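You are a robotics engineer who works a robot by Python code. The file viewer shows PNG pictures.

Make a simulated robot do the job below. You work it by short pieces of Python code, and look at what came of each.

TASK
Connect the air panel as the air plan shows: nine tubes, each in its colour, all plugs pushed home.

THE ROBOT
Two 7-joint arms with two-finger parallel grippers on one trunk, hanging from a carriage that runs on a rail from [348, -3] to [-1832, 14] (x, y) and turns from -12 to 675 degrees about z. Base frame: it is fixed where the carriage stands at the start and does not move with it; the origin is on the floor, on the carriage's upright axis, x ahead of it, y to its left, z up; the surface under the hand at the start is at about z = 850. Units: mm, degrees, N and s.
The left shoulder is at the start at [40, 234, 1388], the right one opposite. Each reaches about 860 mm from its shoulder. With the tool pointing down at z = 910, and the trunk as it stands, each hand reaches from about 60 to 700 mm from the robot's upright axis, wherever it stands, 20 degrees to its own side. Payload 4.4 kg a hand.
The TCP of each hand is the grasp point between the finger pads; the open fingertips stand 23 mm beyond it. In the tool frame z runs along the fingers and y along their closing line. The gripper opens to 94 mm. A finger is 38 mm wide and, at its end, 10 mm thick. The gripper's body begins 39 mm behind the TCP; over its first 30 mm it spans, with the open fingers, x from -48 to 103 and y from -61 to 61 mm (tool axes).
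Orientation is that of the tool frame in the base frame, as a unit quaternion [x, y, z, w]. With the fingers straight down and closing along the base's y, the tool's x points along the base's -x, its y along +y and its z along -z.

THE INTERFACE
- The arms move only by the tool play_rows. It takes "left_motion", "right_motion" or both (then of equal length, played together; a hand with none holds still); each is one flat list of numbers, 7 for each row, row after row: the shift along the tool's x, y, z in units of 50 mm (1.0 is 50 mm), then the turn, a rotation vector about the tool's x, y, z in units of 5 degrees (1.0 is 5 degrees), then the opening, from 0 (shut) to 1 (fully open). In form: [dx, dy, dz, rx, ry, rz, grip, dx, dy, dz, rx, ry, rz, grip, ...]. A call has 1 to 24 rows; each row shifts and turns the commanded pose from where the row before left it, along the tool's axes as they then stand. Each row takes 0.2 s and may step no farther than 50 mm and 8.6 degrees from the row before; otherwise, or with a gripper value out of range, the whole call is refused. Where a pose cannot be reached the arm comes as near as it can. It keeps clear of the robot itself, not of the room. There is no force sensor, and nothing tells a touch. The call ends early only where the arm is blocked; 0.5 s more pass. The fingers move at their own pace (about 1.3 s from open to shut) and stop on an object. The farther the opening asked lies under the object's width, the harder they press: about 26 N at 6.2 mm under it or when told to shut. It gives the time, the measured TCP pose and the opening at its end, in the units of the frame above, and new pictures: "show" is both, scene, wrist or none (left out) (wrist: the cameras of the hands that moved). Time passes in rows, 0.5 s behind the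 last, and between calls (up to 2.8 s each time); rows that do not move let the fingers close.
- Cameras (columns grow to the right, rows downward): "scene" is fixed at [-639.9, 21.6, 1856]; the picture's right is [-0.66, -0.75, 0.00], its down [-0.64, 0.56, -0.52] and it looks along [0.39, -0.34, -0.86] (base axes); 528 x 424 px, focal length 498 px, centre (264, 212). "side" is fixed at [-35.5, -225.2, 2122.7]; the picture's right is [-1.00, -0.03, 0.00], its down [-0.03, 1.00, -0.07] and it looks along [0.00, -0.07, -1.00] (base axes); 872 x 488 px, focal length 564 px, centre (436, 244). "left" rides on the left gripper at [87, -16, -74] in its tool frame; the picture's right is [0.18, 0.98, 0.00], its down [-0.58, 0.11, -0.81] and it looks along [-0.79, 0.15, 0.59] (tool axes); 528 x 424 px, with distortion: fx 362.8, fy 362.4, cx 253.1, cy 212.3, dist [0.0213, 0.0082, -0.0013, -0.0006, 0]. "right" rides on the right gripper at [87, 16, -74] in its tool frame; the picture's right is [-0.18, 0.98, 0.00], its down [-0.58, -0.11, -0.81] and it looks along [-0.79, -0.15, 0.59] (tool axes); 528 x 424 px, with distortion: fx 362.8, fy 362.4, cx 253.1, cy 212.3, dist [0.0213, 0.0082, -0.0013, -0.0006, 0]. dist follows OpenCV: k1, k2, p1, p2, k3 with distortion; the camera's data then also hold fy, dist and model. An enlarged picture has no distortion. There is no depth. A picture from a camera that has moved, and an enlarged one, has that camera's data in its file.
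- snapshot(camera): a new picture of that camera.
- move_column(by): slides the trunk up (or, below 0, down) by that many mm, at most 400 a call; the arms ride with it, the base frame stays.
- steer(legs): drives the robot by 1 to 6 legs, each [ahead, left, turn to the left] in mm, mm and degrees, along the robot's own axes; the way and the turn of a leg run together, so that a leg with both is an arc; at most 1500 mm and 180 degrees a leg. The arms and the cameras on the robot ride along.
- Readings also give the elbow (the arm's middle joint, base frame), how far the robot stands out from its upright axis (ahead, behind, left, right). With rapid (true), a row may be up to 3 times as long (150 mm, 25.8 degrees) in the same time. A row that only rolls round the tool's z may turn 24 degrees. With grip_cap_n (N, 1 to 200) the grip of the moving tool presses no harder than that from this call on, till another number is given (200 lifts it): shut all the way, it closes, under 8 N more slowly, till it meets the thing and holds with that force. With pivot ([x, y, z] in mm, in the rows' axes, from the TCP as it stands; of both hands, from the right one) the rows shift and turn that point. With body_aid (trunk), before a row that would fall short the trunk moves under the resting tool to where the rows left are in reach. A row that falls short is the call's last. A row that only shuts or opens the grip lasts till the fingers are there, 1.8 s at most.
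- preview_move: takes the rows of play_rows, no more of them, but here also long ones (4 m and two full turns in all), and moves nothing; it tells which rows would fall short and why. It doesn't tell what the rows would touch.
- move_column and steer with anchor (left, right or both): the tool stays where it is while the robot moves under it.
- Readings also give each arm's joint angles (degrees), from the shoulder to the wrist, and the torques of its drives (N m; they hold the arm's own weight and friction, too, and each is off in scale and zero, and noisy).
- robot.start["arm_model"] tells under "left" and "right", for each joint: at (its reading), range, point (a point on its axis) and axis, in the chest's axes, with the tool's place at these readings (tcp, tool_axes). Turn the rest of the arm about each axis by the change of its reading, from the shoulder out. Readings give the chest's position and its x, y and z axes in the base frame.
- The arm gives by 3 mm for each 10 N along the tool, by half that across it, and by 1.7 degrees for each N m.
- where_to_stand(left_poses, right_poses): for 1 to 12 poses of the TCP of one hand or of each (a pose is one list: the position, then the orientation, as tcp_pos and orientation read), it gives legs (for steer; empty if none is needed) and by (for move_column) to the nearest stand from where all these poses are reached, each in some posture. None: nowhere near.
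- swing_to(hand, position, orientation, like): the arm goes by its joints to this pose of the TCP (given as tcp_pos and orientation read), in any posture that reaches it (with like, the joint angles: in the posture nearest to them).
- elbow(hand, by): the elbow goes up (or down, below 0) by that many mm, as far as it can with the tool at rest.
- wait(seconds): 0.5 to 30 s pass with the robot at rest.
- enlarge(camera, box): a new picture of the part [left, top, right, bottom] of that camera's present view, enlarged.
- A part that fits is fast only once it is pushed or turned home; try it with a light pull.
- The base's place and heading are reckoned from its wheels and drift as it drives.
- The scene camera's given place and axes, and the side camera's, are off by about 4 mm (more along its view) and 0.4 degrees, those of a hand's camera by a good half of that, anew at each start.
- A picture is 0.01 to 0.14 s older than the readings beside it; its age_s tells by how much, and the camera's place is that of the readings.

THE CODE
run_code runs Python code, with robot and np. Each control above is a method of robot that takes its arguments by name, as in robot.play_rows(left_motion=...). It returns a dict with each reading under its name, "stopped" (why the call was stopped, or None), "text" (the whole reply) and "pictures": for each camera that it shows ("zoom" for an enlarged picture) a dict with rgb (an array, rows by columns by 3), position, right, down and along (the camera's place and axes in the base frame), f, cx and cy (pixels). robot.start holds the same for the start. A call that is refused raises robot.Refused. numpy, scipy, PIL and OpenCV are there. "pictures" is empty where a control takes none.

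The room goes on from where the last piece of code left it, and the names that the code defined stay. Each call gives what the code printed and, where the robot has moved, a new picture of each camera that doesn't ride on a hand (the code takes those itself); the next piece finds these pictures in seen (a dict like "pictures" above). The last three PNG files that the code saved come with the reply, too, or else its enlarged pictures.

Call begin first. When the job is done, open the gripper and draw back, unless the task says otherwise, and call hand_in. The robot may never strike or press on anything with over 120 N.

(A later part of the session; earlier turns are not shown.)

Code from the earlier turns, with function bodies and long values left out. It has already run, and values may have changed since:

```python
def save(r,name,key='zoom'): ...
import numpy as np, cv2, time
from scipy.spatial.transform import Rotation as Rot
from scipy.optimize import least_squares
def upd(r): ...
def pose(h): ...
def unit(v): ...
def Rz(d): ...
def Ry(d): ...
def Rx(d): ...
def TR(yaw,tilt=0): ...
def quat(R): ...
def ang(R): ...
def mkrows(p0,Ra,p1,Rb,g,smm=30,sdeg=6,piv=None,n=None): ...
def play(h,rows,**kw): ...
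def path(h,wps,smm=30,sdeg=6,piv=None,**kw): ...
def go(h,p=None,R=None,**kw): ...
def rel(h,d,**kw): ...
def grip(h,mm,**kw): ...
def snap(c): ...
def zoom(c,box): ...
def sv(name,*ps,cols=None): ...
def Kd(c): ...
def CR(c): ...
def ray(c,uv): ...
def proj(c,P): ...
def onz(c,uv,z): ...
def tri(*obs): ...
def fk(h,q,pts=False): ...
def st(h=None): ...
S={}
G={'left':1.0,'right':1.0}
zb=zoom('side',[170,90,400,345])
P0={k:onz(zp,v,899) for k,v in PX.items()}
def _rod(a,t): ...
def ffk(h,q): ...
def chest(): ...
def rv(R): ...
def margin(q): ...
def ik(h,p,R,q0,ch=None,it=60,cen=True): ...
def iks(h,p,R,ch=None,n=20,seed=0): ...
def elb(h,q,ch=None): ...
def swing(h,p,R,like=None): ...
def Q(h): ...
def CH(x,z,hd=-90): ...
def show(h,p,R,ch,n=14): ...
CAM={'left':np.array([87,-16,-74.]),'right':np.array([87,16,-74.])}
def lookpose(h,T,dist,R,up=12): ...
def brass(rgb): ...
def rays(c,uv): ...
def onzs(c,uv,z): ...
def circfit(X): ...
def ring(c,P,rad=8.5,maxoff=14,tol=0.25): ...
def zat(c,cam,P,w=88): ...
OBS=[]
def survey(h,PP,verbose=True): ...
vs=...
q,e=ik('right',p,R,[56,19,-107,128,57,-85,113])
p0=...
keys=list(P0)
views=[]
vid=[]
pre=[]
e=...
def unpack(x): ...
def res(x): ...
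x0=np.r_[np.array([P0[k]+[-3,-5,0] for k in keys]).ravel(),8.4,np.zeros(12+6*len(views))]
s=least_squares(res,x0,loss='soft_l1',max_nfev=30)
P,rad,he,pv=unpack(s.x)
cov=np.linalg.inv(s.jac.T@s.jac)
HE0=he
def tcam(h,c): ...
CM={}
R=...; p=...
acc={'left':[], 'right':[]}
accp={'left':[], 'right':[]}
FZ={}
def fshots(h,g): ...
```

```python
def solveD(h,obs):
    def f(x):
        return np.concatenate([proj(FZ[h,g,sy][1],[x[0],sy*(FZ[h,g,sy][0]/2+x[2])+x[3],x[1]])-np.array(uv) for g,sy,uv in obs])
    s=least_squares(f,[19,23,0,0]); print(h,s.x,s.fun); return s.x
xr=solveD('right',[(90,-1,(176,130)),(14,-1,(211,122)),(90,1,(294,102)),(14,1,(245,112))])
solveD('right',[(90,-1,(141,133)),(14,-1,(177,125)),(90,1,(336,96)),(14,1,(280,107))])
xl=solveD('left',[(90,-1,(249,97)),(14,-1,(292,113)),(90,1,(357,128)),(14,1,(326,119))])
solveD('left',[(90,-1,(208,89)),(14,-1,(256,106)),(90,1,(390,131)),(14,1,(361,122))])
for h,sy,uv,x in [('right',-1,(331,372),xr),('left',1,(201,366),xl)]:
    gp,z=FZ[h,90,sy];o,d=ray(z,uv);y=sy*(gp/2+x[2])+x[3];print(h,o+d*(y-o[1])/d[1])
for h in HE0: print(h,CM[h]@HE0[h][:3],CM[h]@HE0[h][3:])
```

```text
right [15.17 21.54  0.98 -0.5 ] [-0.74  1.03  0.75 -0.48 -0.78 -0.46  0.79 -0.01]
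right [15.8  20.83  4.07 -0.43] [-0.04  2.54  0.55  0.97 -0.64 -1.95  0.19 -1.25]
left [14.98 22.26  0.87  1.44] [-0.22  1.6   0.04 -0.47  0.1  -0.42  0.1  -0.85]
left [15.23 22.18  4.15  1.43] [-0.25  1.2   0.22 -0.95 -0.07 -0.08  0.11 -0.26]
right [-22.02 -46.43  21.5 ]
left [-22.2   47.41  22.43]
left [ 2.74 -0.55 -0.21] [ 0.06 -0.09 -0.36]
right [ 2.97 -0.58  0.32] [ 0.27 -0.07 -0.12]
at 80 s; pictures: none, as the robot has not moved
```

```python
CM0={h:CM[h].copy() for h in CM}; CAM0={'left':np.array([86.6,-16.3,-73.9]),'right':np.array([86.6,16.3,-73.9])}
OB={'right':[(90,-1,(176,130)),(14,-1,(211,122)),(90,1,(294,102)),(14,1,(245,112))],'left':[(90,-1,(249,97)),(14,-1,(292,113)),(90,1,(357,128)),(14,1,(326,119))]}
OC={'right':(-1,(331,372)),'left':(1,(201,366))}
for h in CM:
    CM[h]=CM0[h]@Rot.from_rotvec(np.radians(HE0[h][3:])).as_matrix()
    def f(x):
        CAM[h]=x[:3]; o=[]
        for g,sy,uv in OB[h]: o.append(proj(tcam(h,FZ[h,g,sy][1]),[18.6,sy*(FZ[h,g,sy][0]/2+x[3]),22.5])-np.array(uv))
        sy,uv=OC[h]; o.append(proj(tcam(h,FZ[h,90,sy][1]),[-18.6,sy*(FZ[h,90,sy][0]/2+x[3]),22.5])-np.array(uv))
        return np.concatenate(o)
    s=least_squares(f,np.r_[CAM0[h],1]); CAM[h]=s.x[:3].copy(); print(h,s.x,s.fun)
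lib4=r'''
def wcam(h,c):
    """corrected camera record in base frame"""
    o=dict(c);C=CR(c);Rt=C@CM0[h].T;M=Rt@CM[h]
    o['position']=np.array(c['position'])+Rt@(CAM[h]-CAM0[h]);o['right'],o['down'],o['along']=M[:,0],M[:,1],M[:,2];return o
def tpose(h,c):
    """tool pose that belongs to a corrected camera record"""
    Rt=CR(c)@CM[h].T; return np.array(c['position'])-Rt@CAM[h],Rt
def wsnap(h): return wcam(h,snap(h))
def wz(h,cam,P,w=88): return wcam(h,zat(h,cam,P,w))
def drive(x,hd):
    c,Rc=chest();h0=np.degrees(np.arctan2(Rc[1,0],Rc[0,0]));dh=(hd-h0+180)%360-180
    legs=[]
    d=Rc.T@np.array([x-c[0],-(x-c[0])*17/2180,0])
    if abs(x-c[0])>8: legs.append([float(d[0]),float(d[1]),0])
    if abs(dh)>2: legs.append([0,0,float(dh)])
    if legs:
        r=upd(robot.steer(legs=legs))
        if r['stopped']: print('STOPPED',r['stopped'])
    print('base',S['robot x, y, heading'],S['chest position'],S['stands out'],'elbows',S['left_elbow'],S['right_elbow'])
def col(z):
    d=z-S['chest position'][2]
    if abs(d)>3: upd(robot.move_column(by=float(d)))
def simpath(h,wps,q0,ch=None,p0=None,n=12):
    q=np.array(q0,float);c,Rc=ch or chest();p,R=ffk(h,q)[:2];p=c+Rc@p;R=Rc@R
    for p1,R1 in wps:
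        r=Rot.from_matrix(R.T@R1).as_rotvec();mm=999;ee=0;ex=-1e9
        for i in range(1,n+1):
            q,e=ik(h,p+(np.array(p1)-p)*i/n,R@Rot.from_rotvec(r*i/n).as_matrix(),q,(c,Rc),it=14);mm=min(mm,margin(q));ee=max(ee,e);ex=max(ex,elb(h,q,(c,Rc))[0])
        p,R=np.array(p1),R1;print('   ',h,p.round(),q.round(),'margin',round(mm),'err',round(ee,1),'elb',elb(h,q,(c,Rc)).round(),round(ex))
    return q
'''
open('lib4.py','w').write(lib4); exec(lib4)
BL={'b1n':(327,420),'b1f':(422,92),'b2n':(450,438),'b2f':(465,99),'b3n':(501,452),'b3f':(557,119),'b4n':(547,378),'b4f':(513,45),'rn':(271,324),'rf':(379,64)}
for k in BL: print(k,onz(zb,BL[k],857))
go('left',[40,-260,1020],TR(60,10)); go('right',[-290,-380,1020],TR(240,20)); st()
ch=CH(60,1430,-60)
ql,e=ik('left',[40,-260,1020],TR(60,10),Q('left'))
simpath('left',[([281,-170,960],TR(90,61)),([281,-170,880],TR(90,61)),([290,-230,1000],TR(90,-29))],Q('left'),ch)
simpath('right',[([279,-545,960],TR(-90,61)),([279,-545,880],TR(-90,61)),([230,-450,1000],TR(-90,-29))],Q('right'),ch)
```

```text
left [ 90.79 -17.9  -73.88   0.96] [ 0.4  -1.82  0.09 -1.25 -0.61  2.12  1.51 -0.35 -1.87  2.02]
right [ 90.43  16.76 -72.64   0.92] [-1.17 -0.97  1.13 -0.75  0.14  2.16  0.31  0.68 -0.61 -1.74]
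b1n [ 426.88 -155.44  857.  ]
b1f [ 334.3  -546.68  857.  ]
b2n [ 282.57 -138.49  857.  ]
b2f [ 282.72 -539.6   857.  ]
b3n [ 222.52 -123.92  857.  ]
b3f [ 172.28 -518.42  857.  ]
b4n [ 172.33 -211.17  857.  ]
b4f [ 228.25 -606.64  857.  ]
rn [ 498.49 -265.56  857.  ]
rf [ 387.19 -579.22  857.  ]
off target left [ 2.1 -2.1 -3.1] 0.3
off target right [-3.9 -1.   0. ] 0.6
left [  41.7 -261.8 1016.8] x [0.5  0.85 0.18] z [ 0.09  0.15 -0.98] gap 14.2 q [52.3, 35.2, -106.0, 118.9, 52.3, -80.4, 61.8] elb [336.8, -285.0, 1278.3]
right [-293.9 -381.  1020. ] x [-0.47 -0.82  0.34] z [-0.18 -0.29 -0.94] gap 14.2 q [69.3, 38.4, -123.7, 114.9, 33.2, -71.2, -48.9] elb [-534.3, -327.5, 1356.0]
base [-89.1, -2.0, -89.8] chest [-90.1, 1.8, 1483.7] out [445.0, 94.0, 498.0, 526.0] t 84.0
    left [ 281 -170  960] [  60.   14. -119.   86.  107.  -96.   46.] margin 19 err 0.0 elb [ 494. -158. 1233.] 570
    left [ 281 -170  880] [  51.    9. -117.   68.  100.  -96.   37.] margin 19 err 0.0 elb [ 451. -144. 1181.] 491
    left [ 290 -230 1000] [ 43.  39. -98. 127.  10. -72.  69.] margin 17 err 0.0 elb [ 570.    8. 1199.] 570
    right [ 279 -545  960] [ 48.  10. -92.  68.  -8. -85. -67.] margin 27 err 0.0 elb [ -16. -411. 1180.] -16
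    right [ 279 -545  880] [ 37.   2. -79.  46. -24. -70. -67.] margin 25 err 0.0 elb [  11. -343. 1136.] 11
    right [ 230 -450 1000] [  55.   23.  -81.   76.   89.  -82. -102.] margin 29 err 0.0 elb [ -79. -467. 1230.] -12
at 84 s; pictures: scene, side
```

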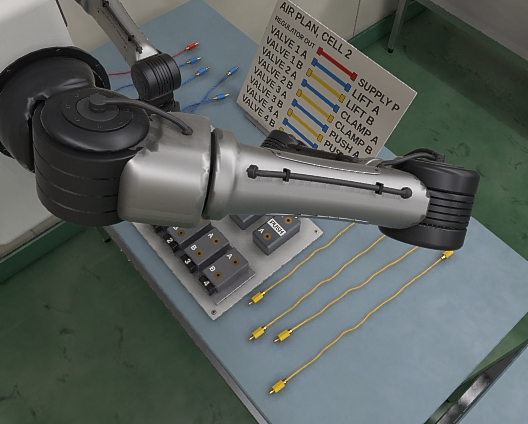

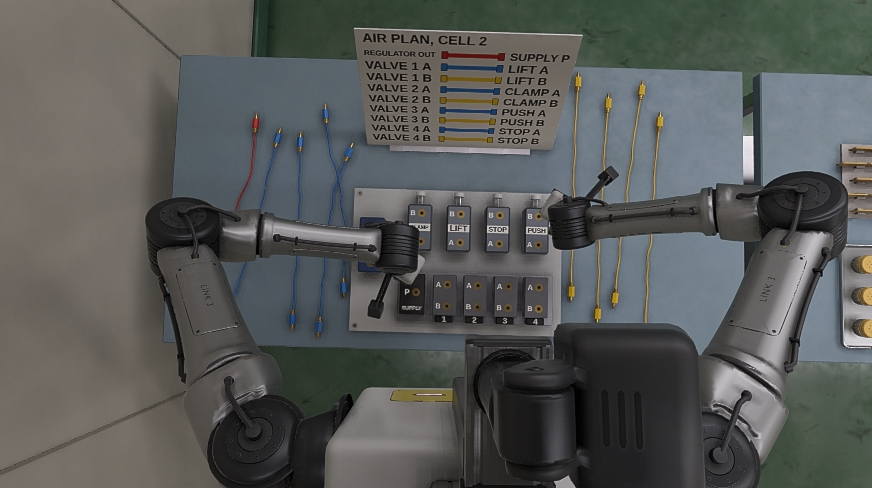

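```python
go('left',[-40,-420,1020],TR(-20,20)); go('left',[-50,-440,1000],TR(-90,35))
go('right',[-290,-260,1020],TR(150,10)); go('right',[-270,-230,1020],TR(90,25)); st()
ch=CH(140,1430,-90)
simpath('left',[([282,-530,960],TR(-90,61)),([282,-530,880],TR(-90,61)),([282,-515,920],TR(-90,25)),([230,-420,1000],TR(-90,-29))],Q('left'),ch)
simpath('right',[([282,-150,960],TR(90,61)),([282,-150,880],TR(90,61)),([230,-220,1000],TR(90,-29))],Q('right'),ch)
```

```text
off target left [1.3 1.4 3.2] 0.3
off target right [2.1 1.9 0.6] 0.3
left [ -49.9 -441.6 1000.3] x [-0.   -0.82  0.57] z [-0.   -0.57 -0.82] gap 14.2 q [69.6, 12.6, -127.8, 98.3, 21.2, -68.0, -59.1] elb [203.6, -377.7, 1335.0]
right [-270.5 -230.1 1018.9] x [0.   0.9  0.43] z [-0.    0.43 -0.9 ] gap 14.2 q [36.5, 46.3, -86.5, 119.1, 64.6, -84.7, 74.2] elb [-571.5, -216.5, 1254.7]
base [-89.1, -2.0, -89.8] chest [-89.7, 1.2, 1481.0] out [493.0, 94.0, 365.0, 551.0] t 96.8
    left [ 282 -530  960] [ 38.  32. -84.  92. -23. -60. -83.] margin 31 err 0.0 elb [ 547. -247. 1168.] 547
    left [ 282 -530  880] [ 28.  25. -76.  75. -35. -49. -80.] margin 48 err 0.0 elb [ 504. -214. 1123.] 544
    left [ 282 -515  920] [  42.   30.  -81.   87.   25.  -62. -111.] margin 49 err 0.0 elb [ 534. -272. 1181.] 534
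    left [ 230 -420 1000] [  64.   24.  -99.   85.   93.  -83. -119.] margin 32 err 0.0 elb [ 496. -356. 1267.] 534
    right [ 282 -150  960] [  40.   -6. -100.   74.  103.  -83.   77.] margin 17 err 0.0 elb [ -28. -272. 1142.] -28
    right [ 282 -150  880] [ 32. -11. -98.  53.  98. -85.  64.] margin 12 err 0.0 elb [   5. -230. 1121.] 5
    right [ 230 -220 1000] [  46.   -2. -114.  112.   17. -106.  119.] margin 9 err 0.0 elb [ -54. -301. 1163.] -16
at 97 s; pictures: scene, side
```

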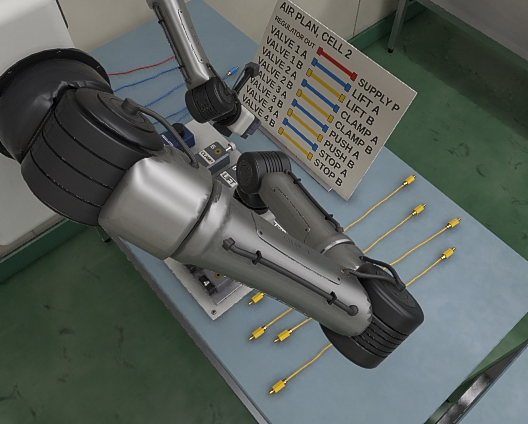

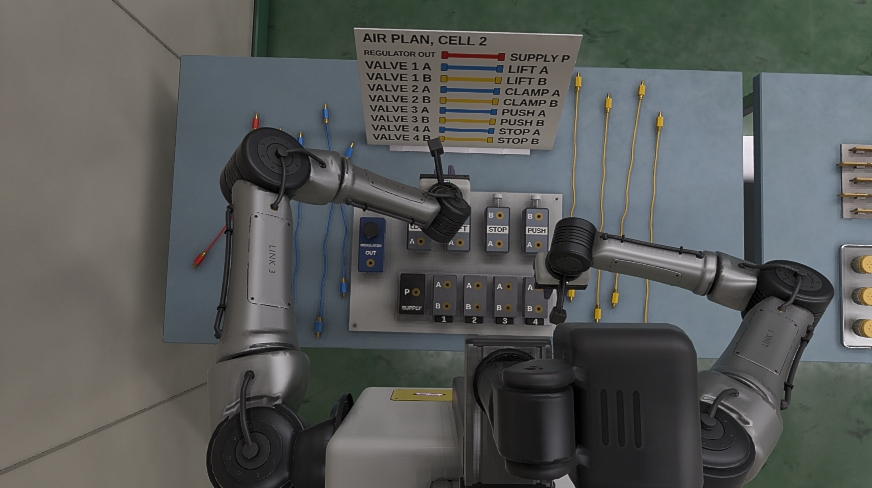

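```python
drive(130,-75); col(1450); st()
PHI=29.
AT=np.array([np.sin(np.radians(PHI)),0,np.cos(np.radians(PHI))]); NT=np.array([AT[2],0,-AT[0]]); CC=np.array([-18.6,0,22.8])
grip('left',40)
go('left',[285,-525,950],TR(-90,61)); st('left'); print(S['stands out'])
v=wsnap('left'); z=wz('left',v,[283,-540,857],130); sv('a.png',v,z)
```

```text
base [127.4, -0.6, -74.8] [129.0, -0.9, 1481.5] [493.0, 94.0, 364.0, 551.0] elbows [509.7, -293.3, 1334.0] [-278.7, -328.4, 1255.4]
left [ 280.1 -417.4  967.6] x [ 0.21 -0.79  0.57] z [ 0.14 -0.56 -0.82] gap 14.2 q [69.5, 12.6, -127.7, 98.2, 21.1, -68.0, -59.1] elb [509.4, -292.9, 1304.7]
right [  15.9 -270.   988. ] x [-0.23  0.88  0.43] z [-0.11  0.41 -0.9 ] gap 14.2 q [36.4, 46.3, -86.5, 119.0, 64.6, -84.6, 73.9] elb [-284.8, -329.6, 1223.6]
base [127.5, -0.6, -74.8] chest [129.5, -0.4, 1450.3] out [493.0, 94.0, 365.0, 551.0] t 100.5
left [ 284.1 -527.1  950.6] x [-0.   -0.48  0.87] z [-0.   -0.87 -0.48] gap 40.4 q [61.5, 10.5, -124.5, 75.7, -14.7, -55.8, -57.1] elb [492.7, -276.9, 1254.1]
[585.0, 94.0, 359.0, 551.0]
at 103 s; pictures: scene, side, a.png
```

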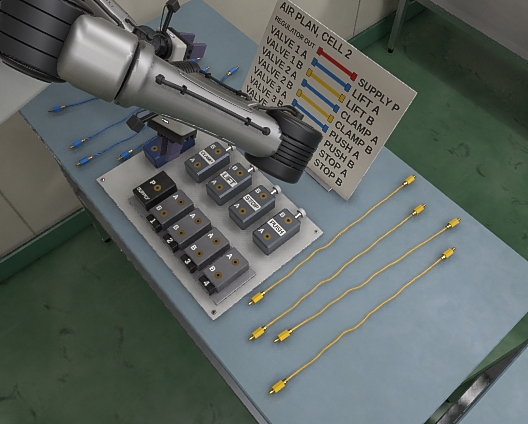

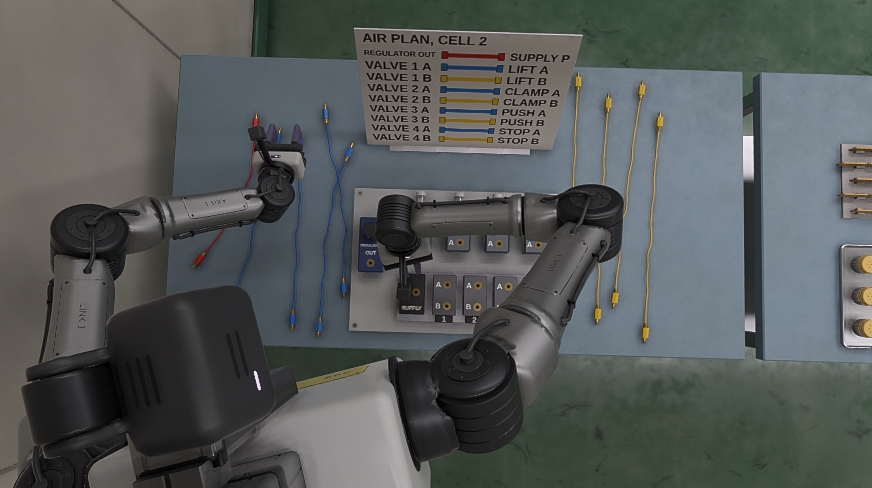

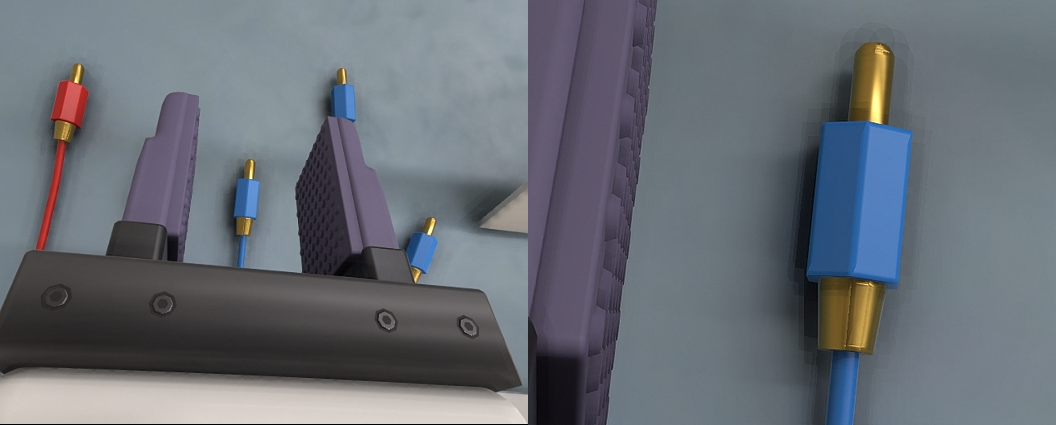

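```python
lib5=r'''
from scipy.ndimage import map_coordinates
from scipy.spatial import ConvexHull
def feat(rgb,colr):
    f=cv2.GaussianBlur(rgb,(0,0),0.7).astype(float);r,g,b=f[...,0],f[...,1],f[...,2]
    if colr=='blue': return (b-r)/(b+15)
    if colr=='red': return (r-np.maximum(g,b))/(r+15)
    return ((r+g)/2-b)/((r+g)/2+15)
THR={'blue':0.45,'red':0.35,'yellow':0.3}
TH=np.arange(24)*np.pi/12
def parts(d):
    Ls,rs,rr,Lb,Rb,Lf,r1,r2=d
    cir=lambda t,r,th=TH: np.c_[r*np.cos(th),r*np.sin(th),np.full(len(th),t)]
    stem=np.vstack([cir(0,rs)]+[cir(Ls-rr+rr*np.sin(a),rs-rr+rr*np.cos(a)) for a in np.radians([0,30,60,90])])
    h6=np.arange(6)*np.pi/3
    body=np.vstack([cir(0,Rb-0.5,h6),cir(-0.5,Rb,h6),cir(-Lb+0.5,Rb,h6),cir(-Lb,Rb-0.5,h6)])
    fer=np.vstack([cir(-Lb,r1),cir(-Lb-Lf,r2)])
    return [stem,body,fer]
def pj(c,P):
    Qc=(P-c['position'])@CR(c); return np.c_[Qc[:,0]/Qc[:,2]*c['f']+c['cx'],Qc[:,1]/Qc[:,2]*c['f']+c['cy']]
def contour(c,s,Rp,d,step=4):
    U=[pj(c,s+p@Rp.T) for p in parts(d)];Hs=[ConvexHull(u) for u in U];out=[]
    for k,(u,H) in enumerate(zip(U,Hs)):
        v=H.vertices;i0=v;i1=np.roll(v,-1);L=np.linalg.norm(u[i1]-u[i0],axis=1);cum=np.r_[0,np.cumsum(L)]
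        t=np.arange(step/2,cum[-1],step);j=np.searchsorted(cum,t)-1;w=(t-cum[j])/L[j]
        a,b=i0[j],i1[j];pt=u[a]*(1-w[:,None])+u[b]*w[:,None];e=(u[b]-u[a])/L[j][:,None];n=np.c_[e[:,1],-e[:,0]]
        ok=np.ones(len(t),bool)
        for k2,H2 in enumerate(Hs):
            if k2!=k: ok&=((pt@H2.equations[:,:2].T+H2.equations[:,2]).max(1)>3)
        out.append((a[ok],b[ok],w[ok],pt[ok],n[ok]))
    return out
def match(c,s,Rp,d,colr,W):
    if '_f' not in c: c['_f']={}
    for k in (colr,'yellow'):
        if k not in c['_f']: c['_f'][k]=feat(c['rgb'],k)
    M=[];t=np.arange(-W-4,W+4.01,0.5);Hh,Ww=c['rgb'].shape[:2]
    for k,(a,b,w,pt,n) in enumerate(contour(c,s,Rp,d)):
        cl=colr if k==1 else 'yellow';F=c['_f'][cl]
        if len(a)==0: M.append((a,b,w,pt,n));continue
        X=pt[:,None]+n[:,None]*t[None,:,None];v=map_coordinates(F,[X[...,1],X[...,0]],order=1,mode='nearest')
        ins=(v[:,:-16]+v[:,2:-14])/2;outs=(v[:,16:]+v[:,14:-2])/2;tt=t[8:-8]
        g=(v[:,6:-10]-v[:,10:-6])*(ins>THR[cl])*(outs<THR[cl])
        j=np.argmax(g*(1-0.5*np.abs(tt)/(W+1)),1);ii=np.arange(len(j));ok=g[ii,j]>0.05
        seg=np.stack([v[ii,j+m] for m in range(2,15)],1);hi=seg[:,:2].mean(1);lo=seg[:,-2:].mean(1)
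        fr=np.clip((seg-lo[:,None])/np.maximum(hi-lo,1e-3)[:,None],0,1).mean(1);off=tt[j]+(fr-0.5)*6.5
        q=pt+n*off[:,None];ok&=(q[:,0]>3)&(q[:,0]<Ww-4)&(q[:,1]>3)&(q[:,1]<Hh-4)
        if 'occ' in c:
            qq=np.clip((q+n*2).round().astype(int),0,[Ww-1,Hh-1]);ok&=~c['occ'][qq[:,1],qq[:,0]]
        M.append((a[ok],b[ok],w[ok],q[ok],n[ok]))
    return M
def mres(c,s,Rp,d,M):
    o=[]
    for p,(a,b,w,q,n) in zip(parts(d),M):
        if len(a): o.append(((pj(c,s+(p[a]*(1-w[:,None])+p[b]*w[:,None])@Rp.T)-q)*n).sum(1))
    return np.concatenate(o) if o else np.zeros(0)
def frame(a,up=(0,0,1)):
    a=unit(a);x=unit(np.array(up,float)-a*np.dot(up,a));return np.c_[x,np.cross(a,x),a]
def draw(c,s,Rp,d=None):
    im=c['rgb'].copy()
    for a,b,w,pt,n in contour(c,s,Rp,DIM if d is None else d,5):
        for u in pt.round().astype(int):
            if 0<=u[0]<im.shape[1] and 0<=u[1]<im.shape[0]: cv2.circle(im,(int(u[0]),int(u[1])),1,(255,0,255),-1)
    return im
def fitplug(cs,s0,R0_,colr,sig=(5,5,5,5,5),Ws=(30,16,8,4,3),rolls=(0,20,40)):
    """sig: prior sd along plug x,y,z (mm) and about plug x,y (deg). returns s,R,rms,n"""
    best=None;sig=np.array(sig,float)
    def mk(x): return s0+R0_@x[:3],R0_@Rot.from_rotvec(np.radians([x[3],x[4],0])).as_matrix()@Rz(x[5])
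    for r0 in rolls:
        x=np.array([0,0,0,0,0,r0],float)
        for W in Ws:
            s,R=mk(x);Ms=[match(c,s,R,DIM,colr,W) for c in cs]
            def f(x):
                s,R=mk(x);e=np.concatenate([mres(c,s,R,DIM,M) for c,M in zip(cs,Ms)]);k=max(W/4,0.8)
                return np.r_[np.sign(e)*np.sqrt(k*k*np.log1p((e/k)**2))/(k*2.5),x[:5]/sig,(x[5]-r0)/40]
            x=least_squares(f,x,max_nfev=12).x
        s,R=mk(x);e=np.concatenate([mres(c,s,R,DIM,M) for c,M in zip(cs,Ms)])
        sc=np.sum(np.exp(-e**2/2))
        if best is None or sc>best[0]: best=(sc,s,R,np.sqrt(np.mean(e**2)) if len(e) else 99,len(e),x)
    return best[1:]
def blob(c,colr,P):
    """coarse: body centre pixel of the plug nearest to P, and direction (px) toward the stem"""
    F=feat(c['rgb'],colr);m=(F>THR[colr]+0.05).astype(np.uint8);ppm=c['f']/((P-c['position'])@c['along'])
    k=int(ppm*10.8)|1;mo=cv2.morphologyEx(m,cv2.MORPH_OPEN,cv2.getStructuringElement(cv2.MORPH_ELLIPSE,(k,k)))
    n,lab,stt,cen=cv2.connectedComponentsWithStats(mo);u=proj(c,P)
    if n<2: return None
    j=1+np.argmin(np.linalg.norm(cen[1:]-u,axis=1));return cen[j]
'''
open('lib5.py','w').write(lib5); exec(lib5)
DIM=np.array([12.8,3,2,22,7.6,10,5,3.8])
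def quick(h,P,a,colr,w=130):
    v=wsnap(h); z=wz(h,v,P,w); u=blob(z,colr,np.array(P,float)); c=onz(z,u,P[2])
    s,R,rms,n,x=fitplug([z],c+unit(a)*11,frame(a),colr,sig=(1,5,5,8,1)); print(s,R[:,2],rms,n,x); return z,s,R
z,s1,R1=quick('left',[283,-540,857],[0,-1,0],'blue')
CV=[(z,s1,R1)]
for d in [[-45,0,-10],[90,0,0],[-45,-45,-15],[0,75,10]]:
    rel('left',d); 
    if d[0]==-45 and d[1]==0: grip('left',94)
    z,s,R=quick('left',s1-11*R1[:,2],R1[:,2],'blue',150); CV.append((z,s,R))
sv('a.png',*[draw(*c) for c in CV],cols=3); st('left')
```

```text
[ 273.47 -553.32  856.74] [-0. -1.  0.] 0.7475797975367524 181 [-0.26  0.19 -0.6  -0.18  0.2  49.98]
off target left [3.  1.  0.3] 0.2
Traceback (most recent call last):
  File "code24", line 98, in <module>
    z,s,R=quick('left',s1-11*R1[:,2],R1[:,2],'blue',150); CV.append((z,s,R))
          ~~~~~^^^^^^^^^^^^^^^^^^^^^^^^^^^^^^^^^^^^^^^^^
  File "code24", line 91, in quick
    v=wsnap(h); z=wz(h,v,P,w); u=blob(z,colr,np.array(P,float)); c=onz(z,u,P[2])
                                                                   ~~~^^^^^^^^^^
cv2.error: OpenCV(4.12.0) /io/opencv/modules/calib3d/src/undistort.dispatch.cpp:538: error: (-215:Assertion failed) npoints >= 0 && src.isContinuous() && (depth == CV_32F || depth == CV_64F) in function 'undistortPoints'
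at 106 s; pictures: scene, side, 224_zoom.png, 228_zoom.png
```

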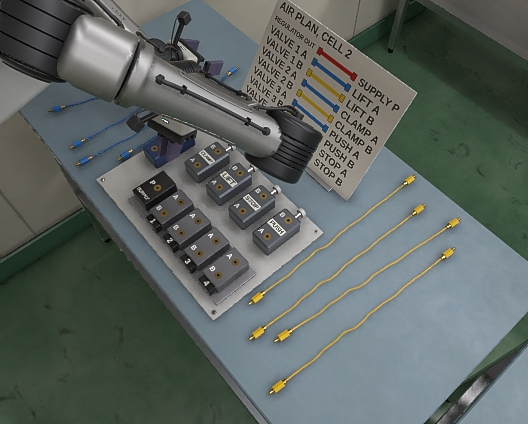

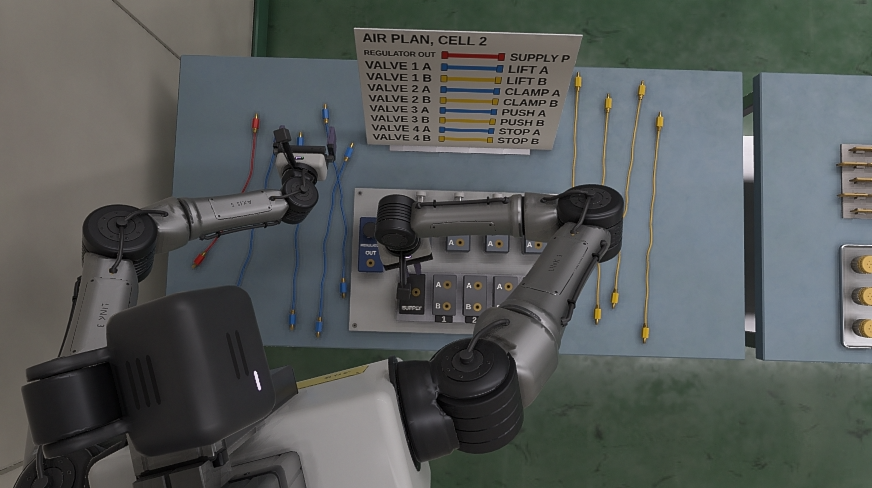

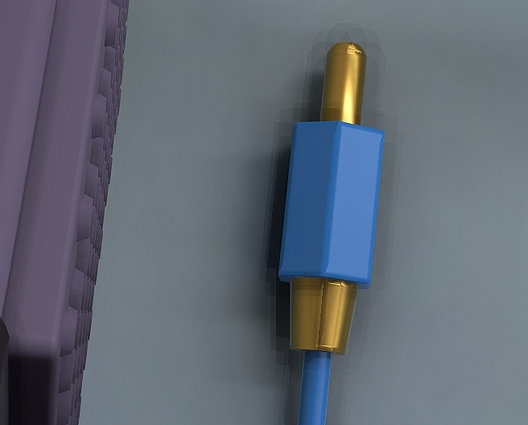

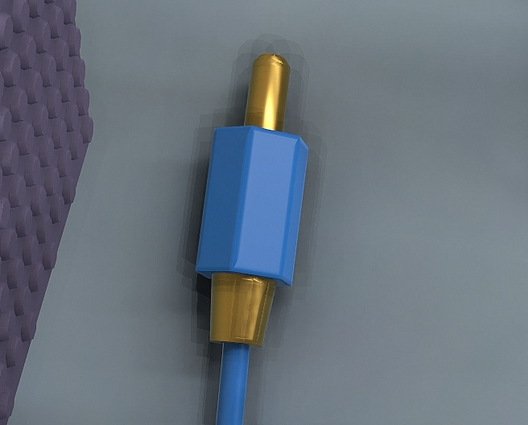

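```python
v=wsnap('left'); z=wz('left',v,s1-11*R1[:,2],150); F=feat(z['rgb'],'blue'); print(F[200,150:340:8]); print(feat(z['rgb'],'yellow')[100,220:310:5])
THR['blue']=0.33
for d in [[0,0,0],[80,0,0],[-40,-35,-15],[0,65,10]]:
    rel('left',d); 
    z,s,R=quick('left',s1-11*R1[:,2],R1[:,2],'blue',150); CV.append((z,s,R))
sv('a.png',*[draw(*c) for c in CV],cols=3); st('left')
```

```text
[0.13 0.13 0.13 0.15 0.16 0.15 0.15 0.58 0.63 0.64 0.63 0.66 0.52 0.5  0.5  0.51 0.51 0.53 0.6  0.35 0.11 0.13 0.14 0.14]
[-0.06 -0.06 -0.07 -0.08 -0.08 -0.06  0.43  0.53  0.55  0.55  0.45  0.52  0.53  0.25 -0.09 -0.08 -0.08 -0.07]
[ 274.79 -554.02  856.8 ] [-0.01 -1.    0.01] 0.7444288713638157 174 [ 0.06  0.22 -0.71 -0.13  0.1  -8.56]
off target left [-3.  -2.6 -0.8] 0.2
[ 275.52 -553.17  856.62] [ 0.   -1.    0.01] 0.7114193611646926 163 [-0.11 -0.16 -0.64  0.27  0.1  -8.1 ]
off target left [1.3 1.5 2.3] 0.2
[ 274.56 -552.89  856.5 ] [-0.   -1.    0.01] 0.6497335873280635 116 [-0.22  0.22 -2.98 -0.04  0.16 50.5 ]
[ 274.27 -553.19  856.26] [-0. -1.  0.] 1.1409165198685258 161 [-0.47  0.19 -1.37  0.12  0.08 50.18]
left [ 279.  -498.   937.8] x [-0.   -0.48  0.87] z [ 0.   -0.87 -0.48] gap 93.5 q [58.8, 11.5, -124.4, 78.5, -17.3, -59.5, -57.1] elb [493.3, -262.4, 1241.7]
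at 109 s; pictures: scene, side, a.png
```

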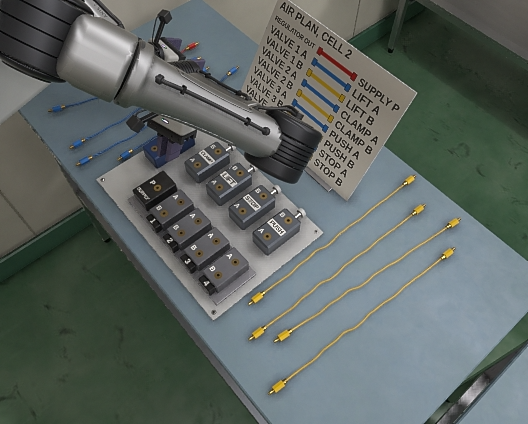

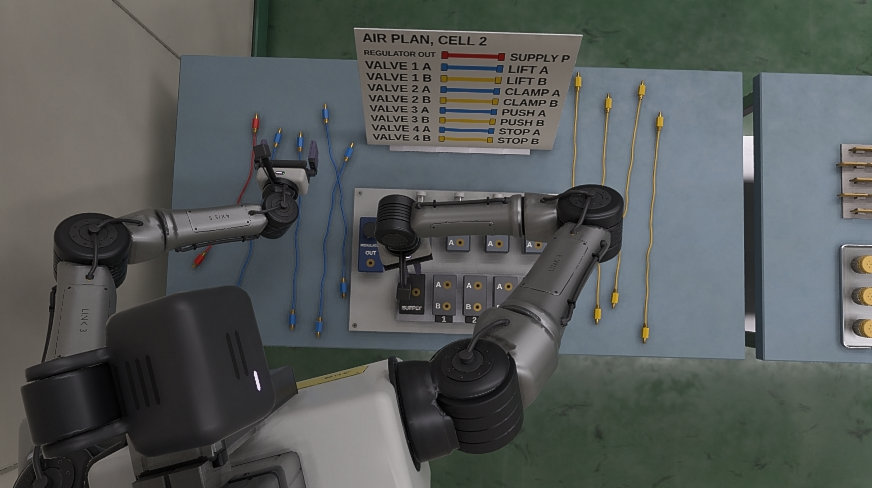

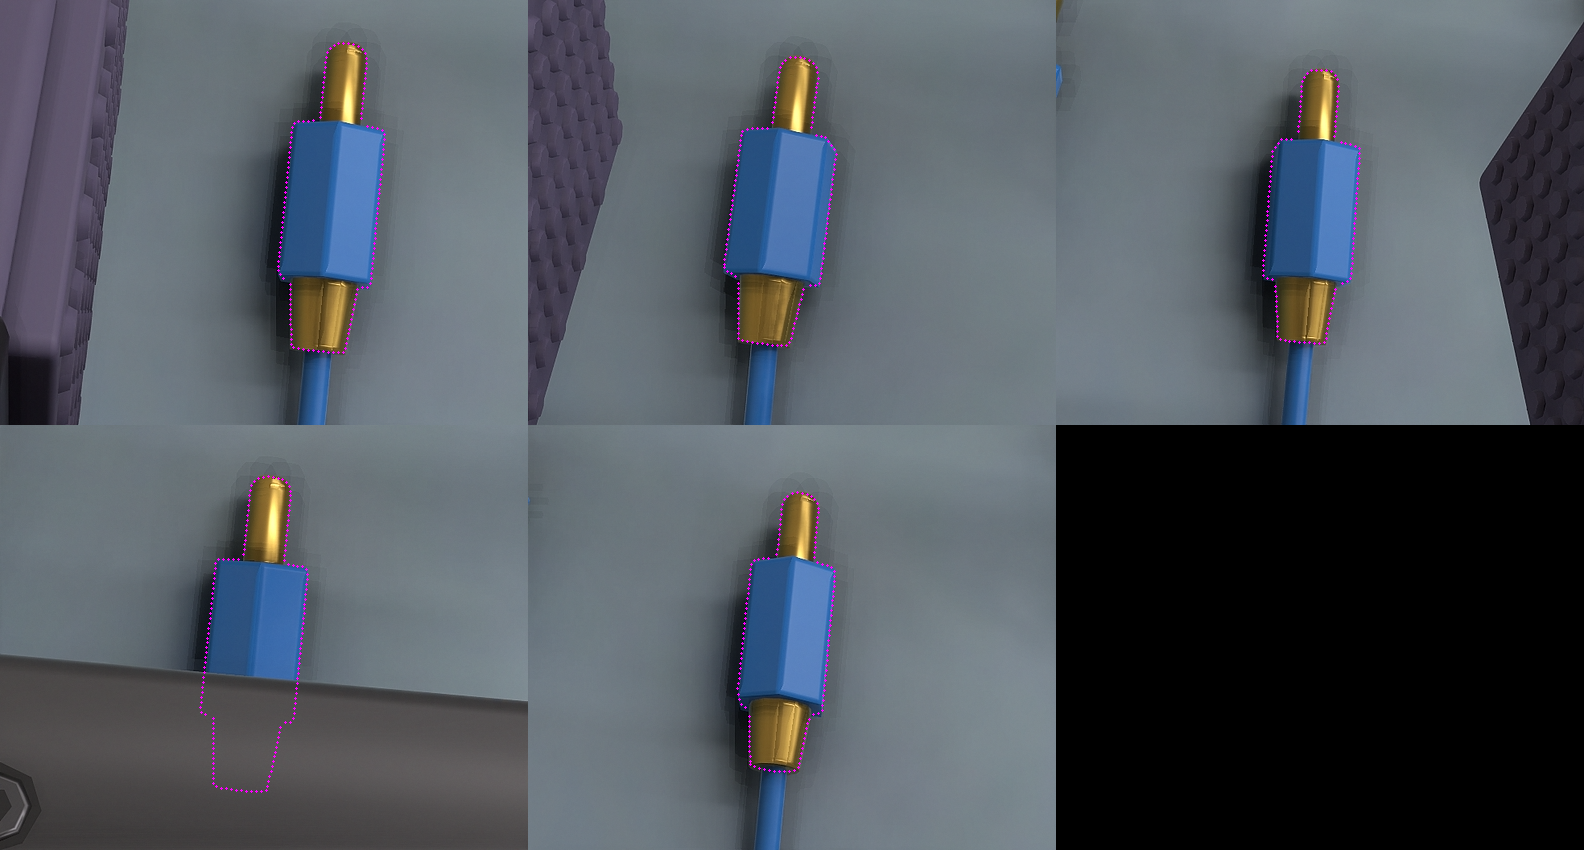

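```python
def calib(CV,fixLb=None):
    s0,Rp0=CV[0][1],CV[0][2]; x=np.r_[np.zeros(6),DIM,np.zeros(3*len(CV))]
    for i,c in enumerate(CV): x[13+3*i+1:13+3*i+4]=c[1]-s0
    def mk(x,i): return s0+x[:3]+x[14+3*i:17+3*i],Rp0@Rot.from_rotvec(np.radians(x[3:6])).as_matrix(),x[6:14]
    for W in (6,3,3):
        Ms=[match(c[0],*mk(x,i),'blue',W) for i,c in enumerate(CV)]
        def f(x):
            e=np.concatenate([mres(c[0],*mk(x,i),Ms[i]) for i,c in enumerate(CV)])
            return np.r_[np.sign(e)*np.sqrt(0.36*np.log1p((e/0.6)**2))/0.8,x[14:]/0.8,[(x[9]-fixLb)*100 if fixLb else 0]]
        s=least_squares(f,x); x=s.x
    e=np.concatenate([mres(c[0],*mk(x,i),Ms[i]) for i,c in enumerate(CV)])
    print('dim',x[6:14],'pos',s0+x[:3],'axis',mk(x,0)[1][:,2],'rms',e.std(),np.median(abs(e)));print(x[14:].reshape(-1,3).T); return x[6:14]
d1=calib(CV); d2=calib(CV,22.)
```

```text
dim [13.24  2.84  2.23 22.55  7.66  9.57  4.74  3.82] pos [ 274.44 -553.41  855.86] axis [-0. -1. -0.] rms 0.4574060873364082 0.1571273628464344
[[-1.05  0.46  0.75  0.06 -0.22]
 [-0.02 -0.83  0.08  0.57  0.21]
 [ 0.16 -0.18 -0.17  0.06  0.12]]
dim [12.94  2.77  2.17 22.    7.48  9.37  4.63  3.73] pos [ 274.98 -552.35  860.46] axis [-0. -1. -0.] rms 0.45587327516732135 0.15234056286411946
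[[-0.95 -0.47  1.65  0.05 -0.28]
 [ 0.01 -0.81  0.08 -0.19  0.92]
 [ 0.41 -0.17 -0.15 -0.13  0.04]]
at 109 s; pictures: none, as the robot has not moved
```

```python
DIM=d1.copy()
lib6=r'''
UU=19.0
def Sg(hgt,u=None): return CC+(UU if u is None else u)*AT+hgt*NT
def rmove(h,pc,Rc,pd,Rd,smm=25,sdeg=5,piv=None,**kw): return play(h,mkrows(pc,Rc,pd,Rd,G[h],smm,sdeg,piv),**kw)
def see(h,s,Rp,colr,first=False,sigz=3):
    """plug on the table, in base frame; returns zoom record, s, R"""
    v=wsnap(h);P=s-Rp[:,2]*10;dist=(P-v['position'])@v['along'];w=float(np.clip(362*(95 if first else 70)/dist,88,260))
    z=wz(h,v,P,w)
    if first:
        u=blob(z,colr,P);c=onz(z,u,P[2]);s=c+Rp[:,2]*11
        s,R,rms,n,x=fitplug([z],s,frame(Rp[:,2]),colr,sig=(2,5,5,10,1))
    else:
        u=blob(z,colr,P);c=onz(z,u,P[2]);d=c+Rp[:,2]*11-s;d-=Rp[:,2]*(d@Rp[:,2]) if colr=='yellow' else 0
        Rf=frame(Rp[:,2]);r0=np.degrees(np.arctan2(Rf[:,1]@Rp[:,0],Rf[:,0]@Rp[:,0]))
        s,R,rms,n,x=fitplug([z],s+d,Rf,colr,sig=(sigz,5,5,5,1),rolls=(r0,))
    return z,s,R,rms,n
def approach(h,s,Rp,colr,clear,first=False,show=True):
    """look at the plug, then put the finger corner `clear` mm above its grasp height"""
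    z,s,Rp,rms,n=see(h,s,Rp,colr,first);pc,Rc=tpose(h,z);a=Rp[:,2]
    st_=Rc.T@(s-pc)-CC
    if show: print(h,'plug',s,'yaw %.1f'%np.degrees(np.arctan2(a[1],a[0])),'| u %.1f y %.1f h %.1f'%(st_@AT,st_[1],st_@NT),'a_t',Rc.T@a,'rms %.2f n %d'%(rms,n))
    if clear is not None:
        if n<80 or rms>2: raise RuntimeError('poor plug fit')
        Rd=TR(np.degrees(np.arctan2(a[1],a[0])),90-PHI);pd=s-Rd@Sg(HG-clear)
        rmove(h,pc,Rc,pd,Rd,smm=20)
    return z,s,Rp
HG=6.0
'''
open('lib6.py','w').write(lib6); exec(lib6)
grip('left',34)
z,s,Rp=approach('left',s1,R1,'blue',25,True)
z,s,Rp=approach('left',s,Rp,'blue',8)
z,s,Rp=approach('left',s,Rp,'blue',3)
z,s,Rp=approach('left',s,Rp,'blue',None)
sv('a.png',draw(z,s,Rp),snap('left')); st('left')
```

```text
left plug [ 274.52 -553.02  855.93] yaw -90.2 | u 45.5 y 3.5 h -53.9 a_t [0.48 0.   0.88] rms 0.93 n 147
left plug [ 274.76 -553.96  857.28] yaw -90.2 | u 19.6 y -0.7 h -18.0 a_t [0.48 0.   0.87] rms 0.53 n 200
left plug [ 274.65 -553.78  857.94] yaw -90.3 | u 18.9 y -0.8 h -1.2 a_t [0.48 0.   0.88] rms 0.60 n 200
left plug [ 275.18 -554.68  858.06] yaw -90.2 | u 19.7 y 1.4 h 3.0 a_t [0.48 0.   0.88] rms 0.65 n 201
left [ 277.1 -522.8  880.8] x [ 0.   -0.49  0.87] z [-0.   -0.87 -0.49] gap 34.1 q [52.2, 5.2, -123.4, 59.0, -22.1, -49.3, -51.5] elb [448.8, -250.3, 1208.9]
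at 112 s; pictures: scene, side, a.png
```

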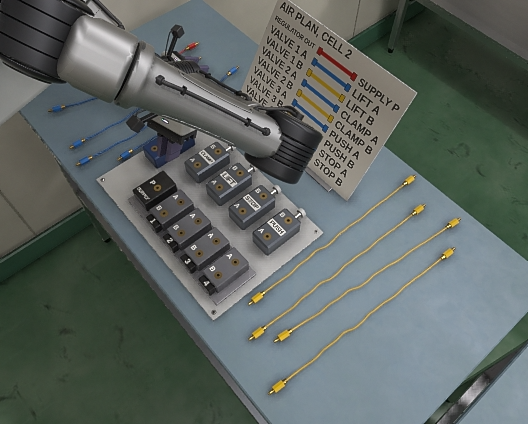

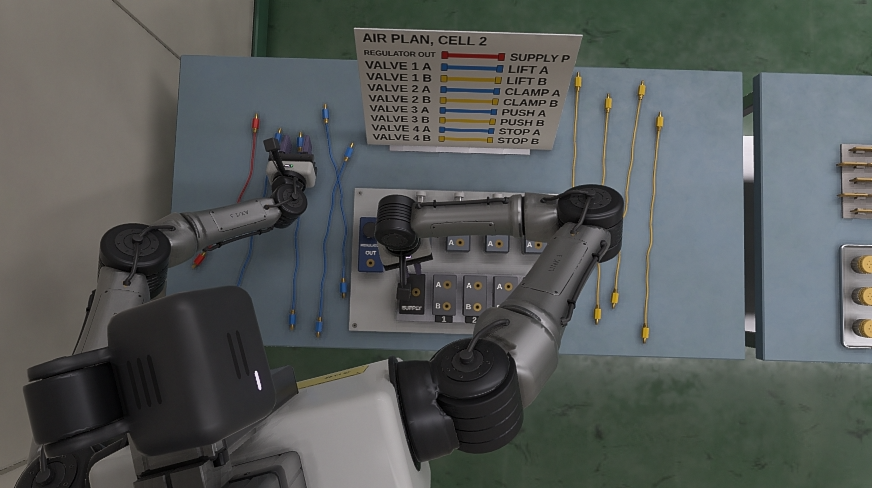

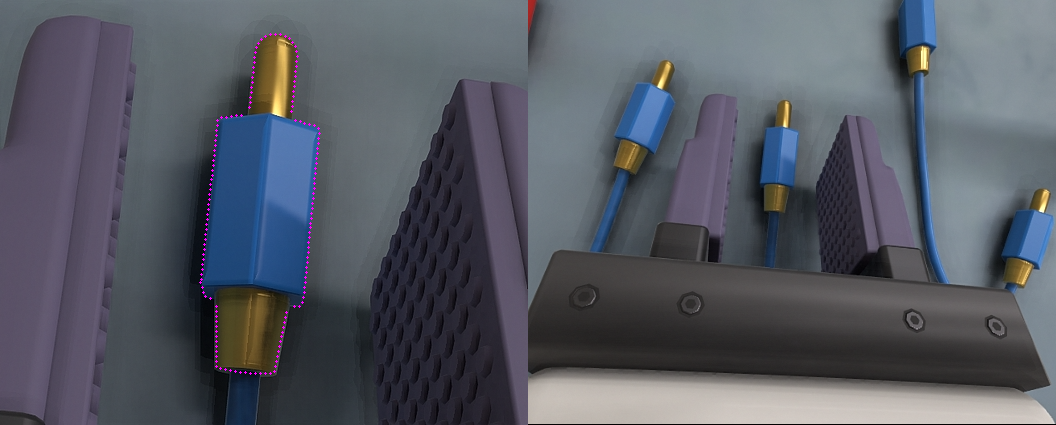

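```python
def tmove(h,d,n=None,smm=25,**kw):
    d=np.array(d,float);n=n or int(max(1,np.ceil(np.linalg.norm(d)/smm)))
    return play(h,[list(d/50/n)+[0,0,0,G[h]]]*n,**kw)
tmove('left',[0,1.2,0]+0.5*AT)
for i in range(6):
    tmove('left',-NT*1.0); z,s,Rp=approach('left',s,Rp,'blue',None); print('    ',S['left_tcp_pos'],S['left_joint torques'])
```

```text
left plug [ 274.79 -553.68  857.65] yaw -90.3 | u 18.6 y 0.7 h 4.8 a_t [0.48 0.   0.88] rms 0.64 n 200
     [275.4, -524.0, 879.5] [16.34, -3.98, 6.29, 1.19, -0.67, -0.39, 0.14]
left plug [ 275.82 -554.29  857.26] yaw -90.3 | u 17.7 y 1.4 h 5.9 a_t [0.48 0.   0.88] rms 0.67 n 199
     [277.2, -524.5, 878.5] [16.02, -3.62, 5.86, 1.32, -0.59, -0.46, 0.17]
left plug [ 275.82 -554.44  857.08] yaw -90.2 | u 17.9 y 1.3 h 5.9 a_t [0.48 0.   0.88] rms 0.57 n 198
     [277.1, -524.4, 878.3] [15.54, -2.47, 5.8, 1.61, -0.4, -0.23, 0.12]
left plug [ 274.68 -553.52  858.22] yaw -90.2 | u 17.9 y 1.3 h 6.0 a_t [0.48 0.   0.88] rms 0.57 n 199
     [277.1, -524.4, 878.2] [14.75, -2.01, 4.86, 0.49, -0.14, -0.06, 0.36]
left plug [ 274.83 -553.67  856.8 ] yaw -90.2 | u 17.9 y 1.3 h 6.1 a_t [0.48 0.   0.88] rms 0.64 n 197
     [277.1, -524.3, 878.1] [13.5, -1.5, 4.59, 0.06, 0.18, 0.15, 0.27]
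left plug [ 274.74 -553.67  856.73] yaw -90.2 | u 17.9 y 1.3 h 6.1 a_t [0.48 0.   0.88] rms 0.66 n 199
     [277.1, -524.3, 878.1] [12.24, -1.66, 4.46, 0.99, 0.41, 0.87, 0.14]
at 115 s; pictures: scene, side, 271_zoom.png, 274_zoom.png, 277_zoom.png
```

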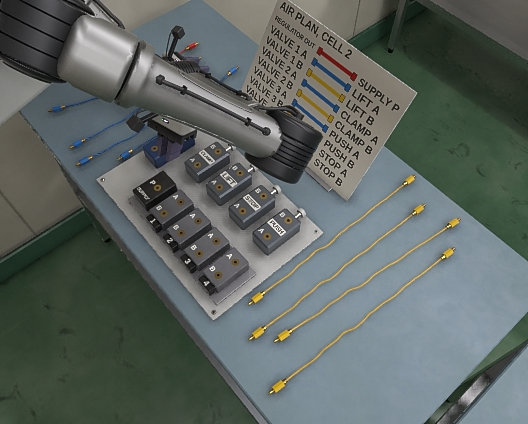

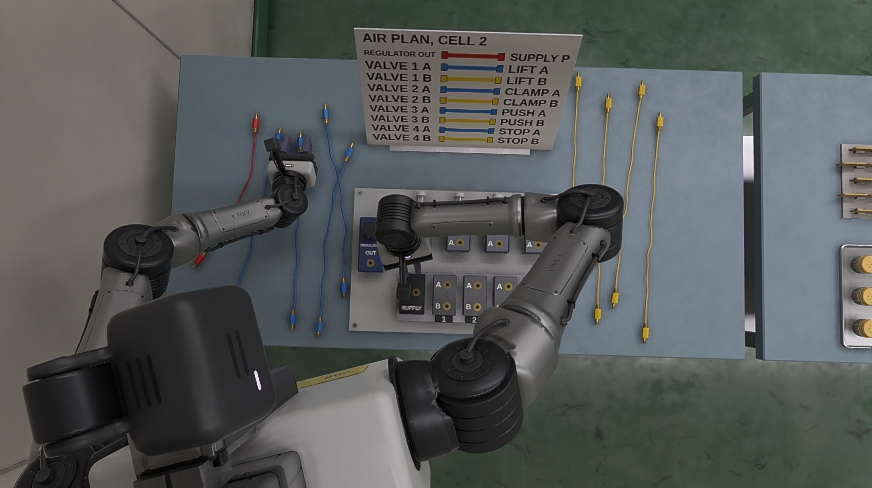

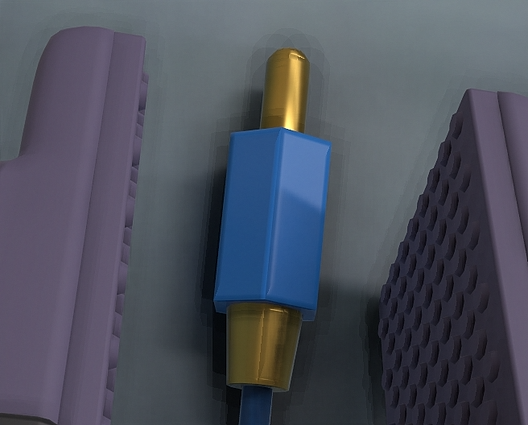

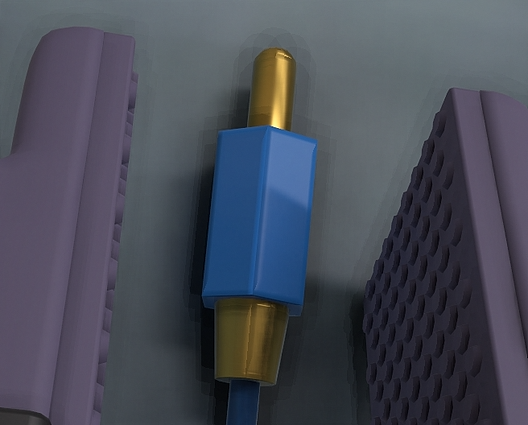

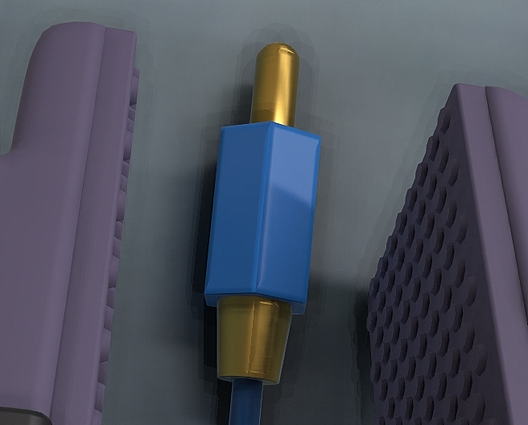

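```python
HG=5.8
tmove('left',NT*5.5)
z,s,Rp=approach('left',s,Rp,'blue',0.8)
z,s,Rp=approach('left',s,Rp,'blue',0)
z,s,Rp=approach('left',s,Rp,'blue',None)
pc,Rc=tpose('left',z); HELD={'left':(Rc.T@(s-pc),Rc.T@Rp)}
print(grip('left',0))
def hz(h,P,w):
    v=tcam(h,snap(h)); return tcam(h,zat(h,v,P,w))
def inhand(h,colr,sig=(1,1,1.5,3,3),show=True,rolls=(-15,0,15)):
    s0,R0_=HELD[h]; z=hz(h,s0-R0_[:,2]*5,170)
    s,R,rms,n,x=fitplug([z],s0,R0_,colr,sig=sig,Ws=(12,6,3,3),rolls=rolls)
    d=s-CC;a=R[:,2]
    if show: print(h,'held u %.1f y %.1f h %.1f'%(d@AT,d[1],d@NT),'phi %.1f side %.1f'%(np.degrees(np.arctan2(a[0],a[2])),np.degrees(np.arcsin(a[1]))),'tip',s+a*DIM[0],'roll %.0f rms %.2f n %d'%(x[5],rms,n))
    return z,s,R
z1=inhand('left','blue')
tmove('left',NT*15-AT*3); z2=inhand('left','blue'); print(S['left_finger_gap'])
sv('a.png',draw(*z1),draw(*z2))
```

```text
left plug [ 275.37 -552.58  857.31] yaw -90.3 | u 18.5 y 1.3 h 4.6 a_t [0.48 0.   0.88] rms 0.62 n 200
left plug [ 273.51 -554.45  857.88] yaw -90.2 | u 19.0 y 0.6 h 4.5 a_t [0.48 0.   0.88] rms 0.69 n 200
left plug [ 274.6  -553.58  856.73] yaw -90.2 | u 19.0 y -1.2 h 5.4 a_t [ 0.48 -0.01  0.88] rms 0.72 n 200
13.5
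left held u 18.8 y -0.1 h 6.2 phi 28.4 side -0.1 tip [ 2.19 -0.13 47.87] roll 0 rms 0.49 n 111
left held u 19.1 y 0.0 h 5.4 phi 29.0 side -0.3 tip [ 1.79 -0.01 48.49] roll -0 rms 0.44 n 123
13.5
at 119 s; pictures: scene, side, a.png
```

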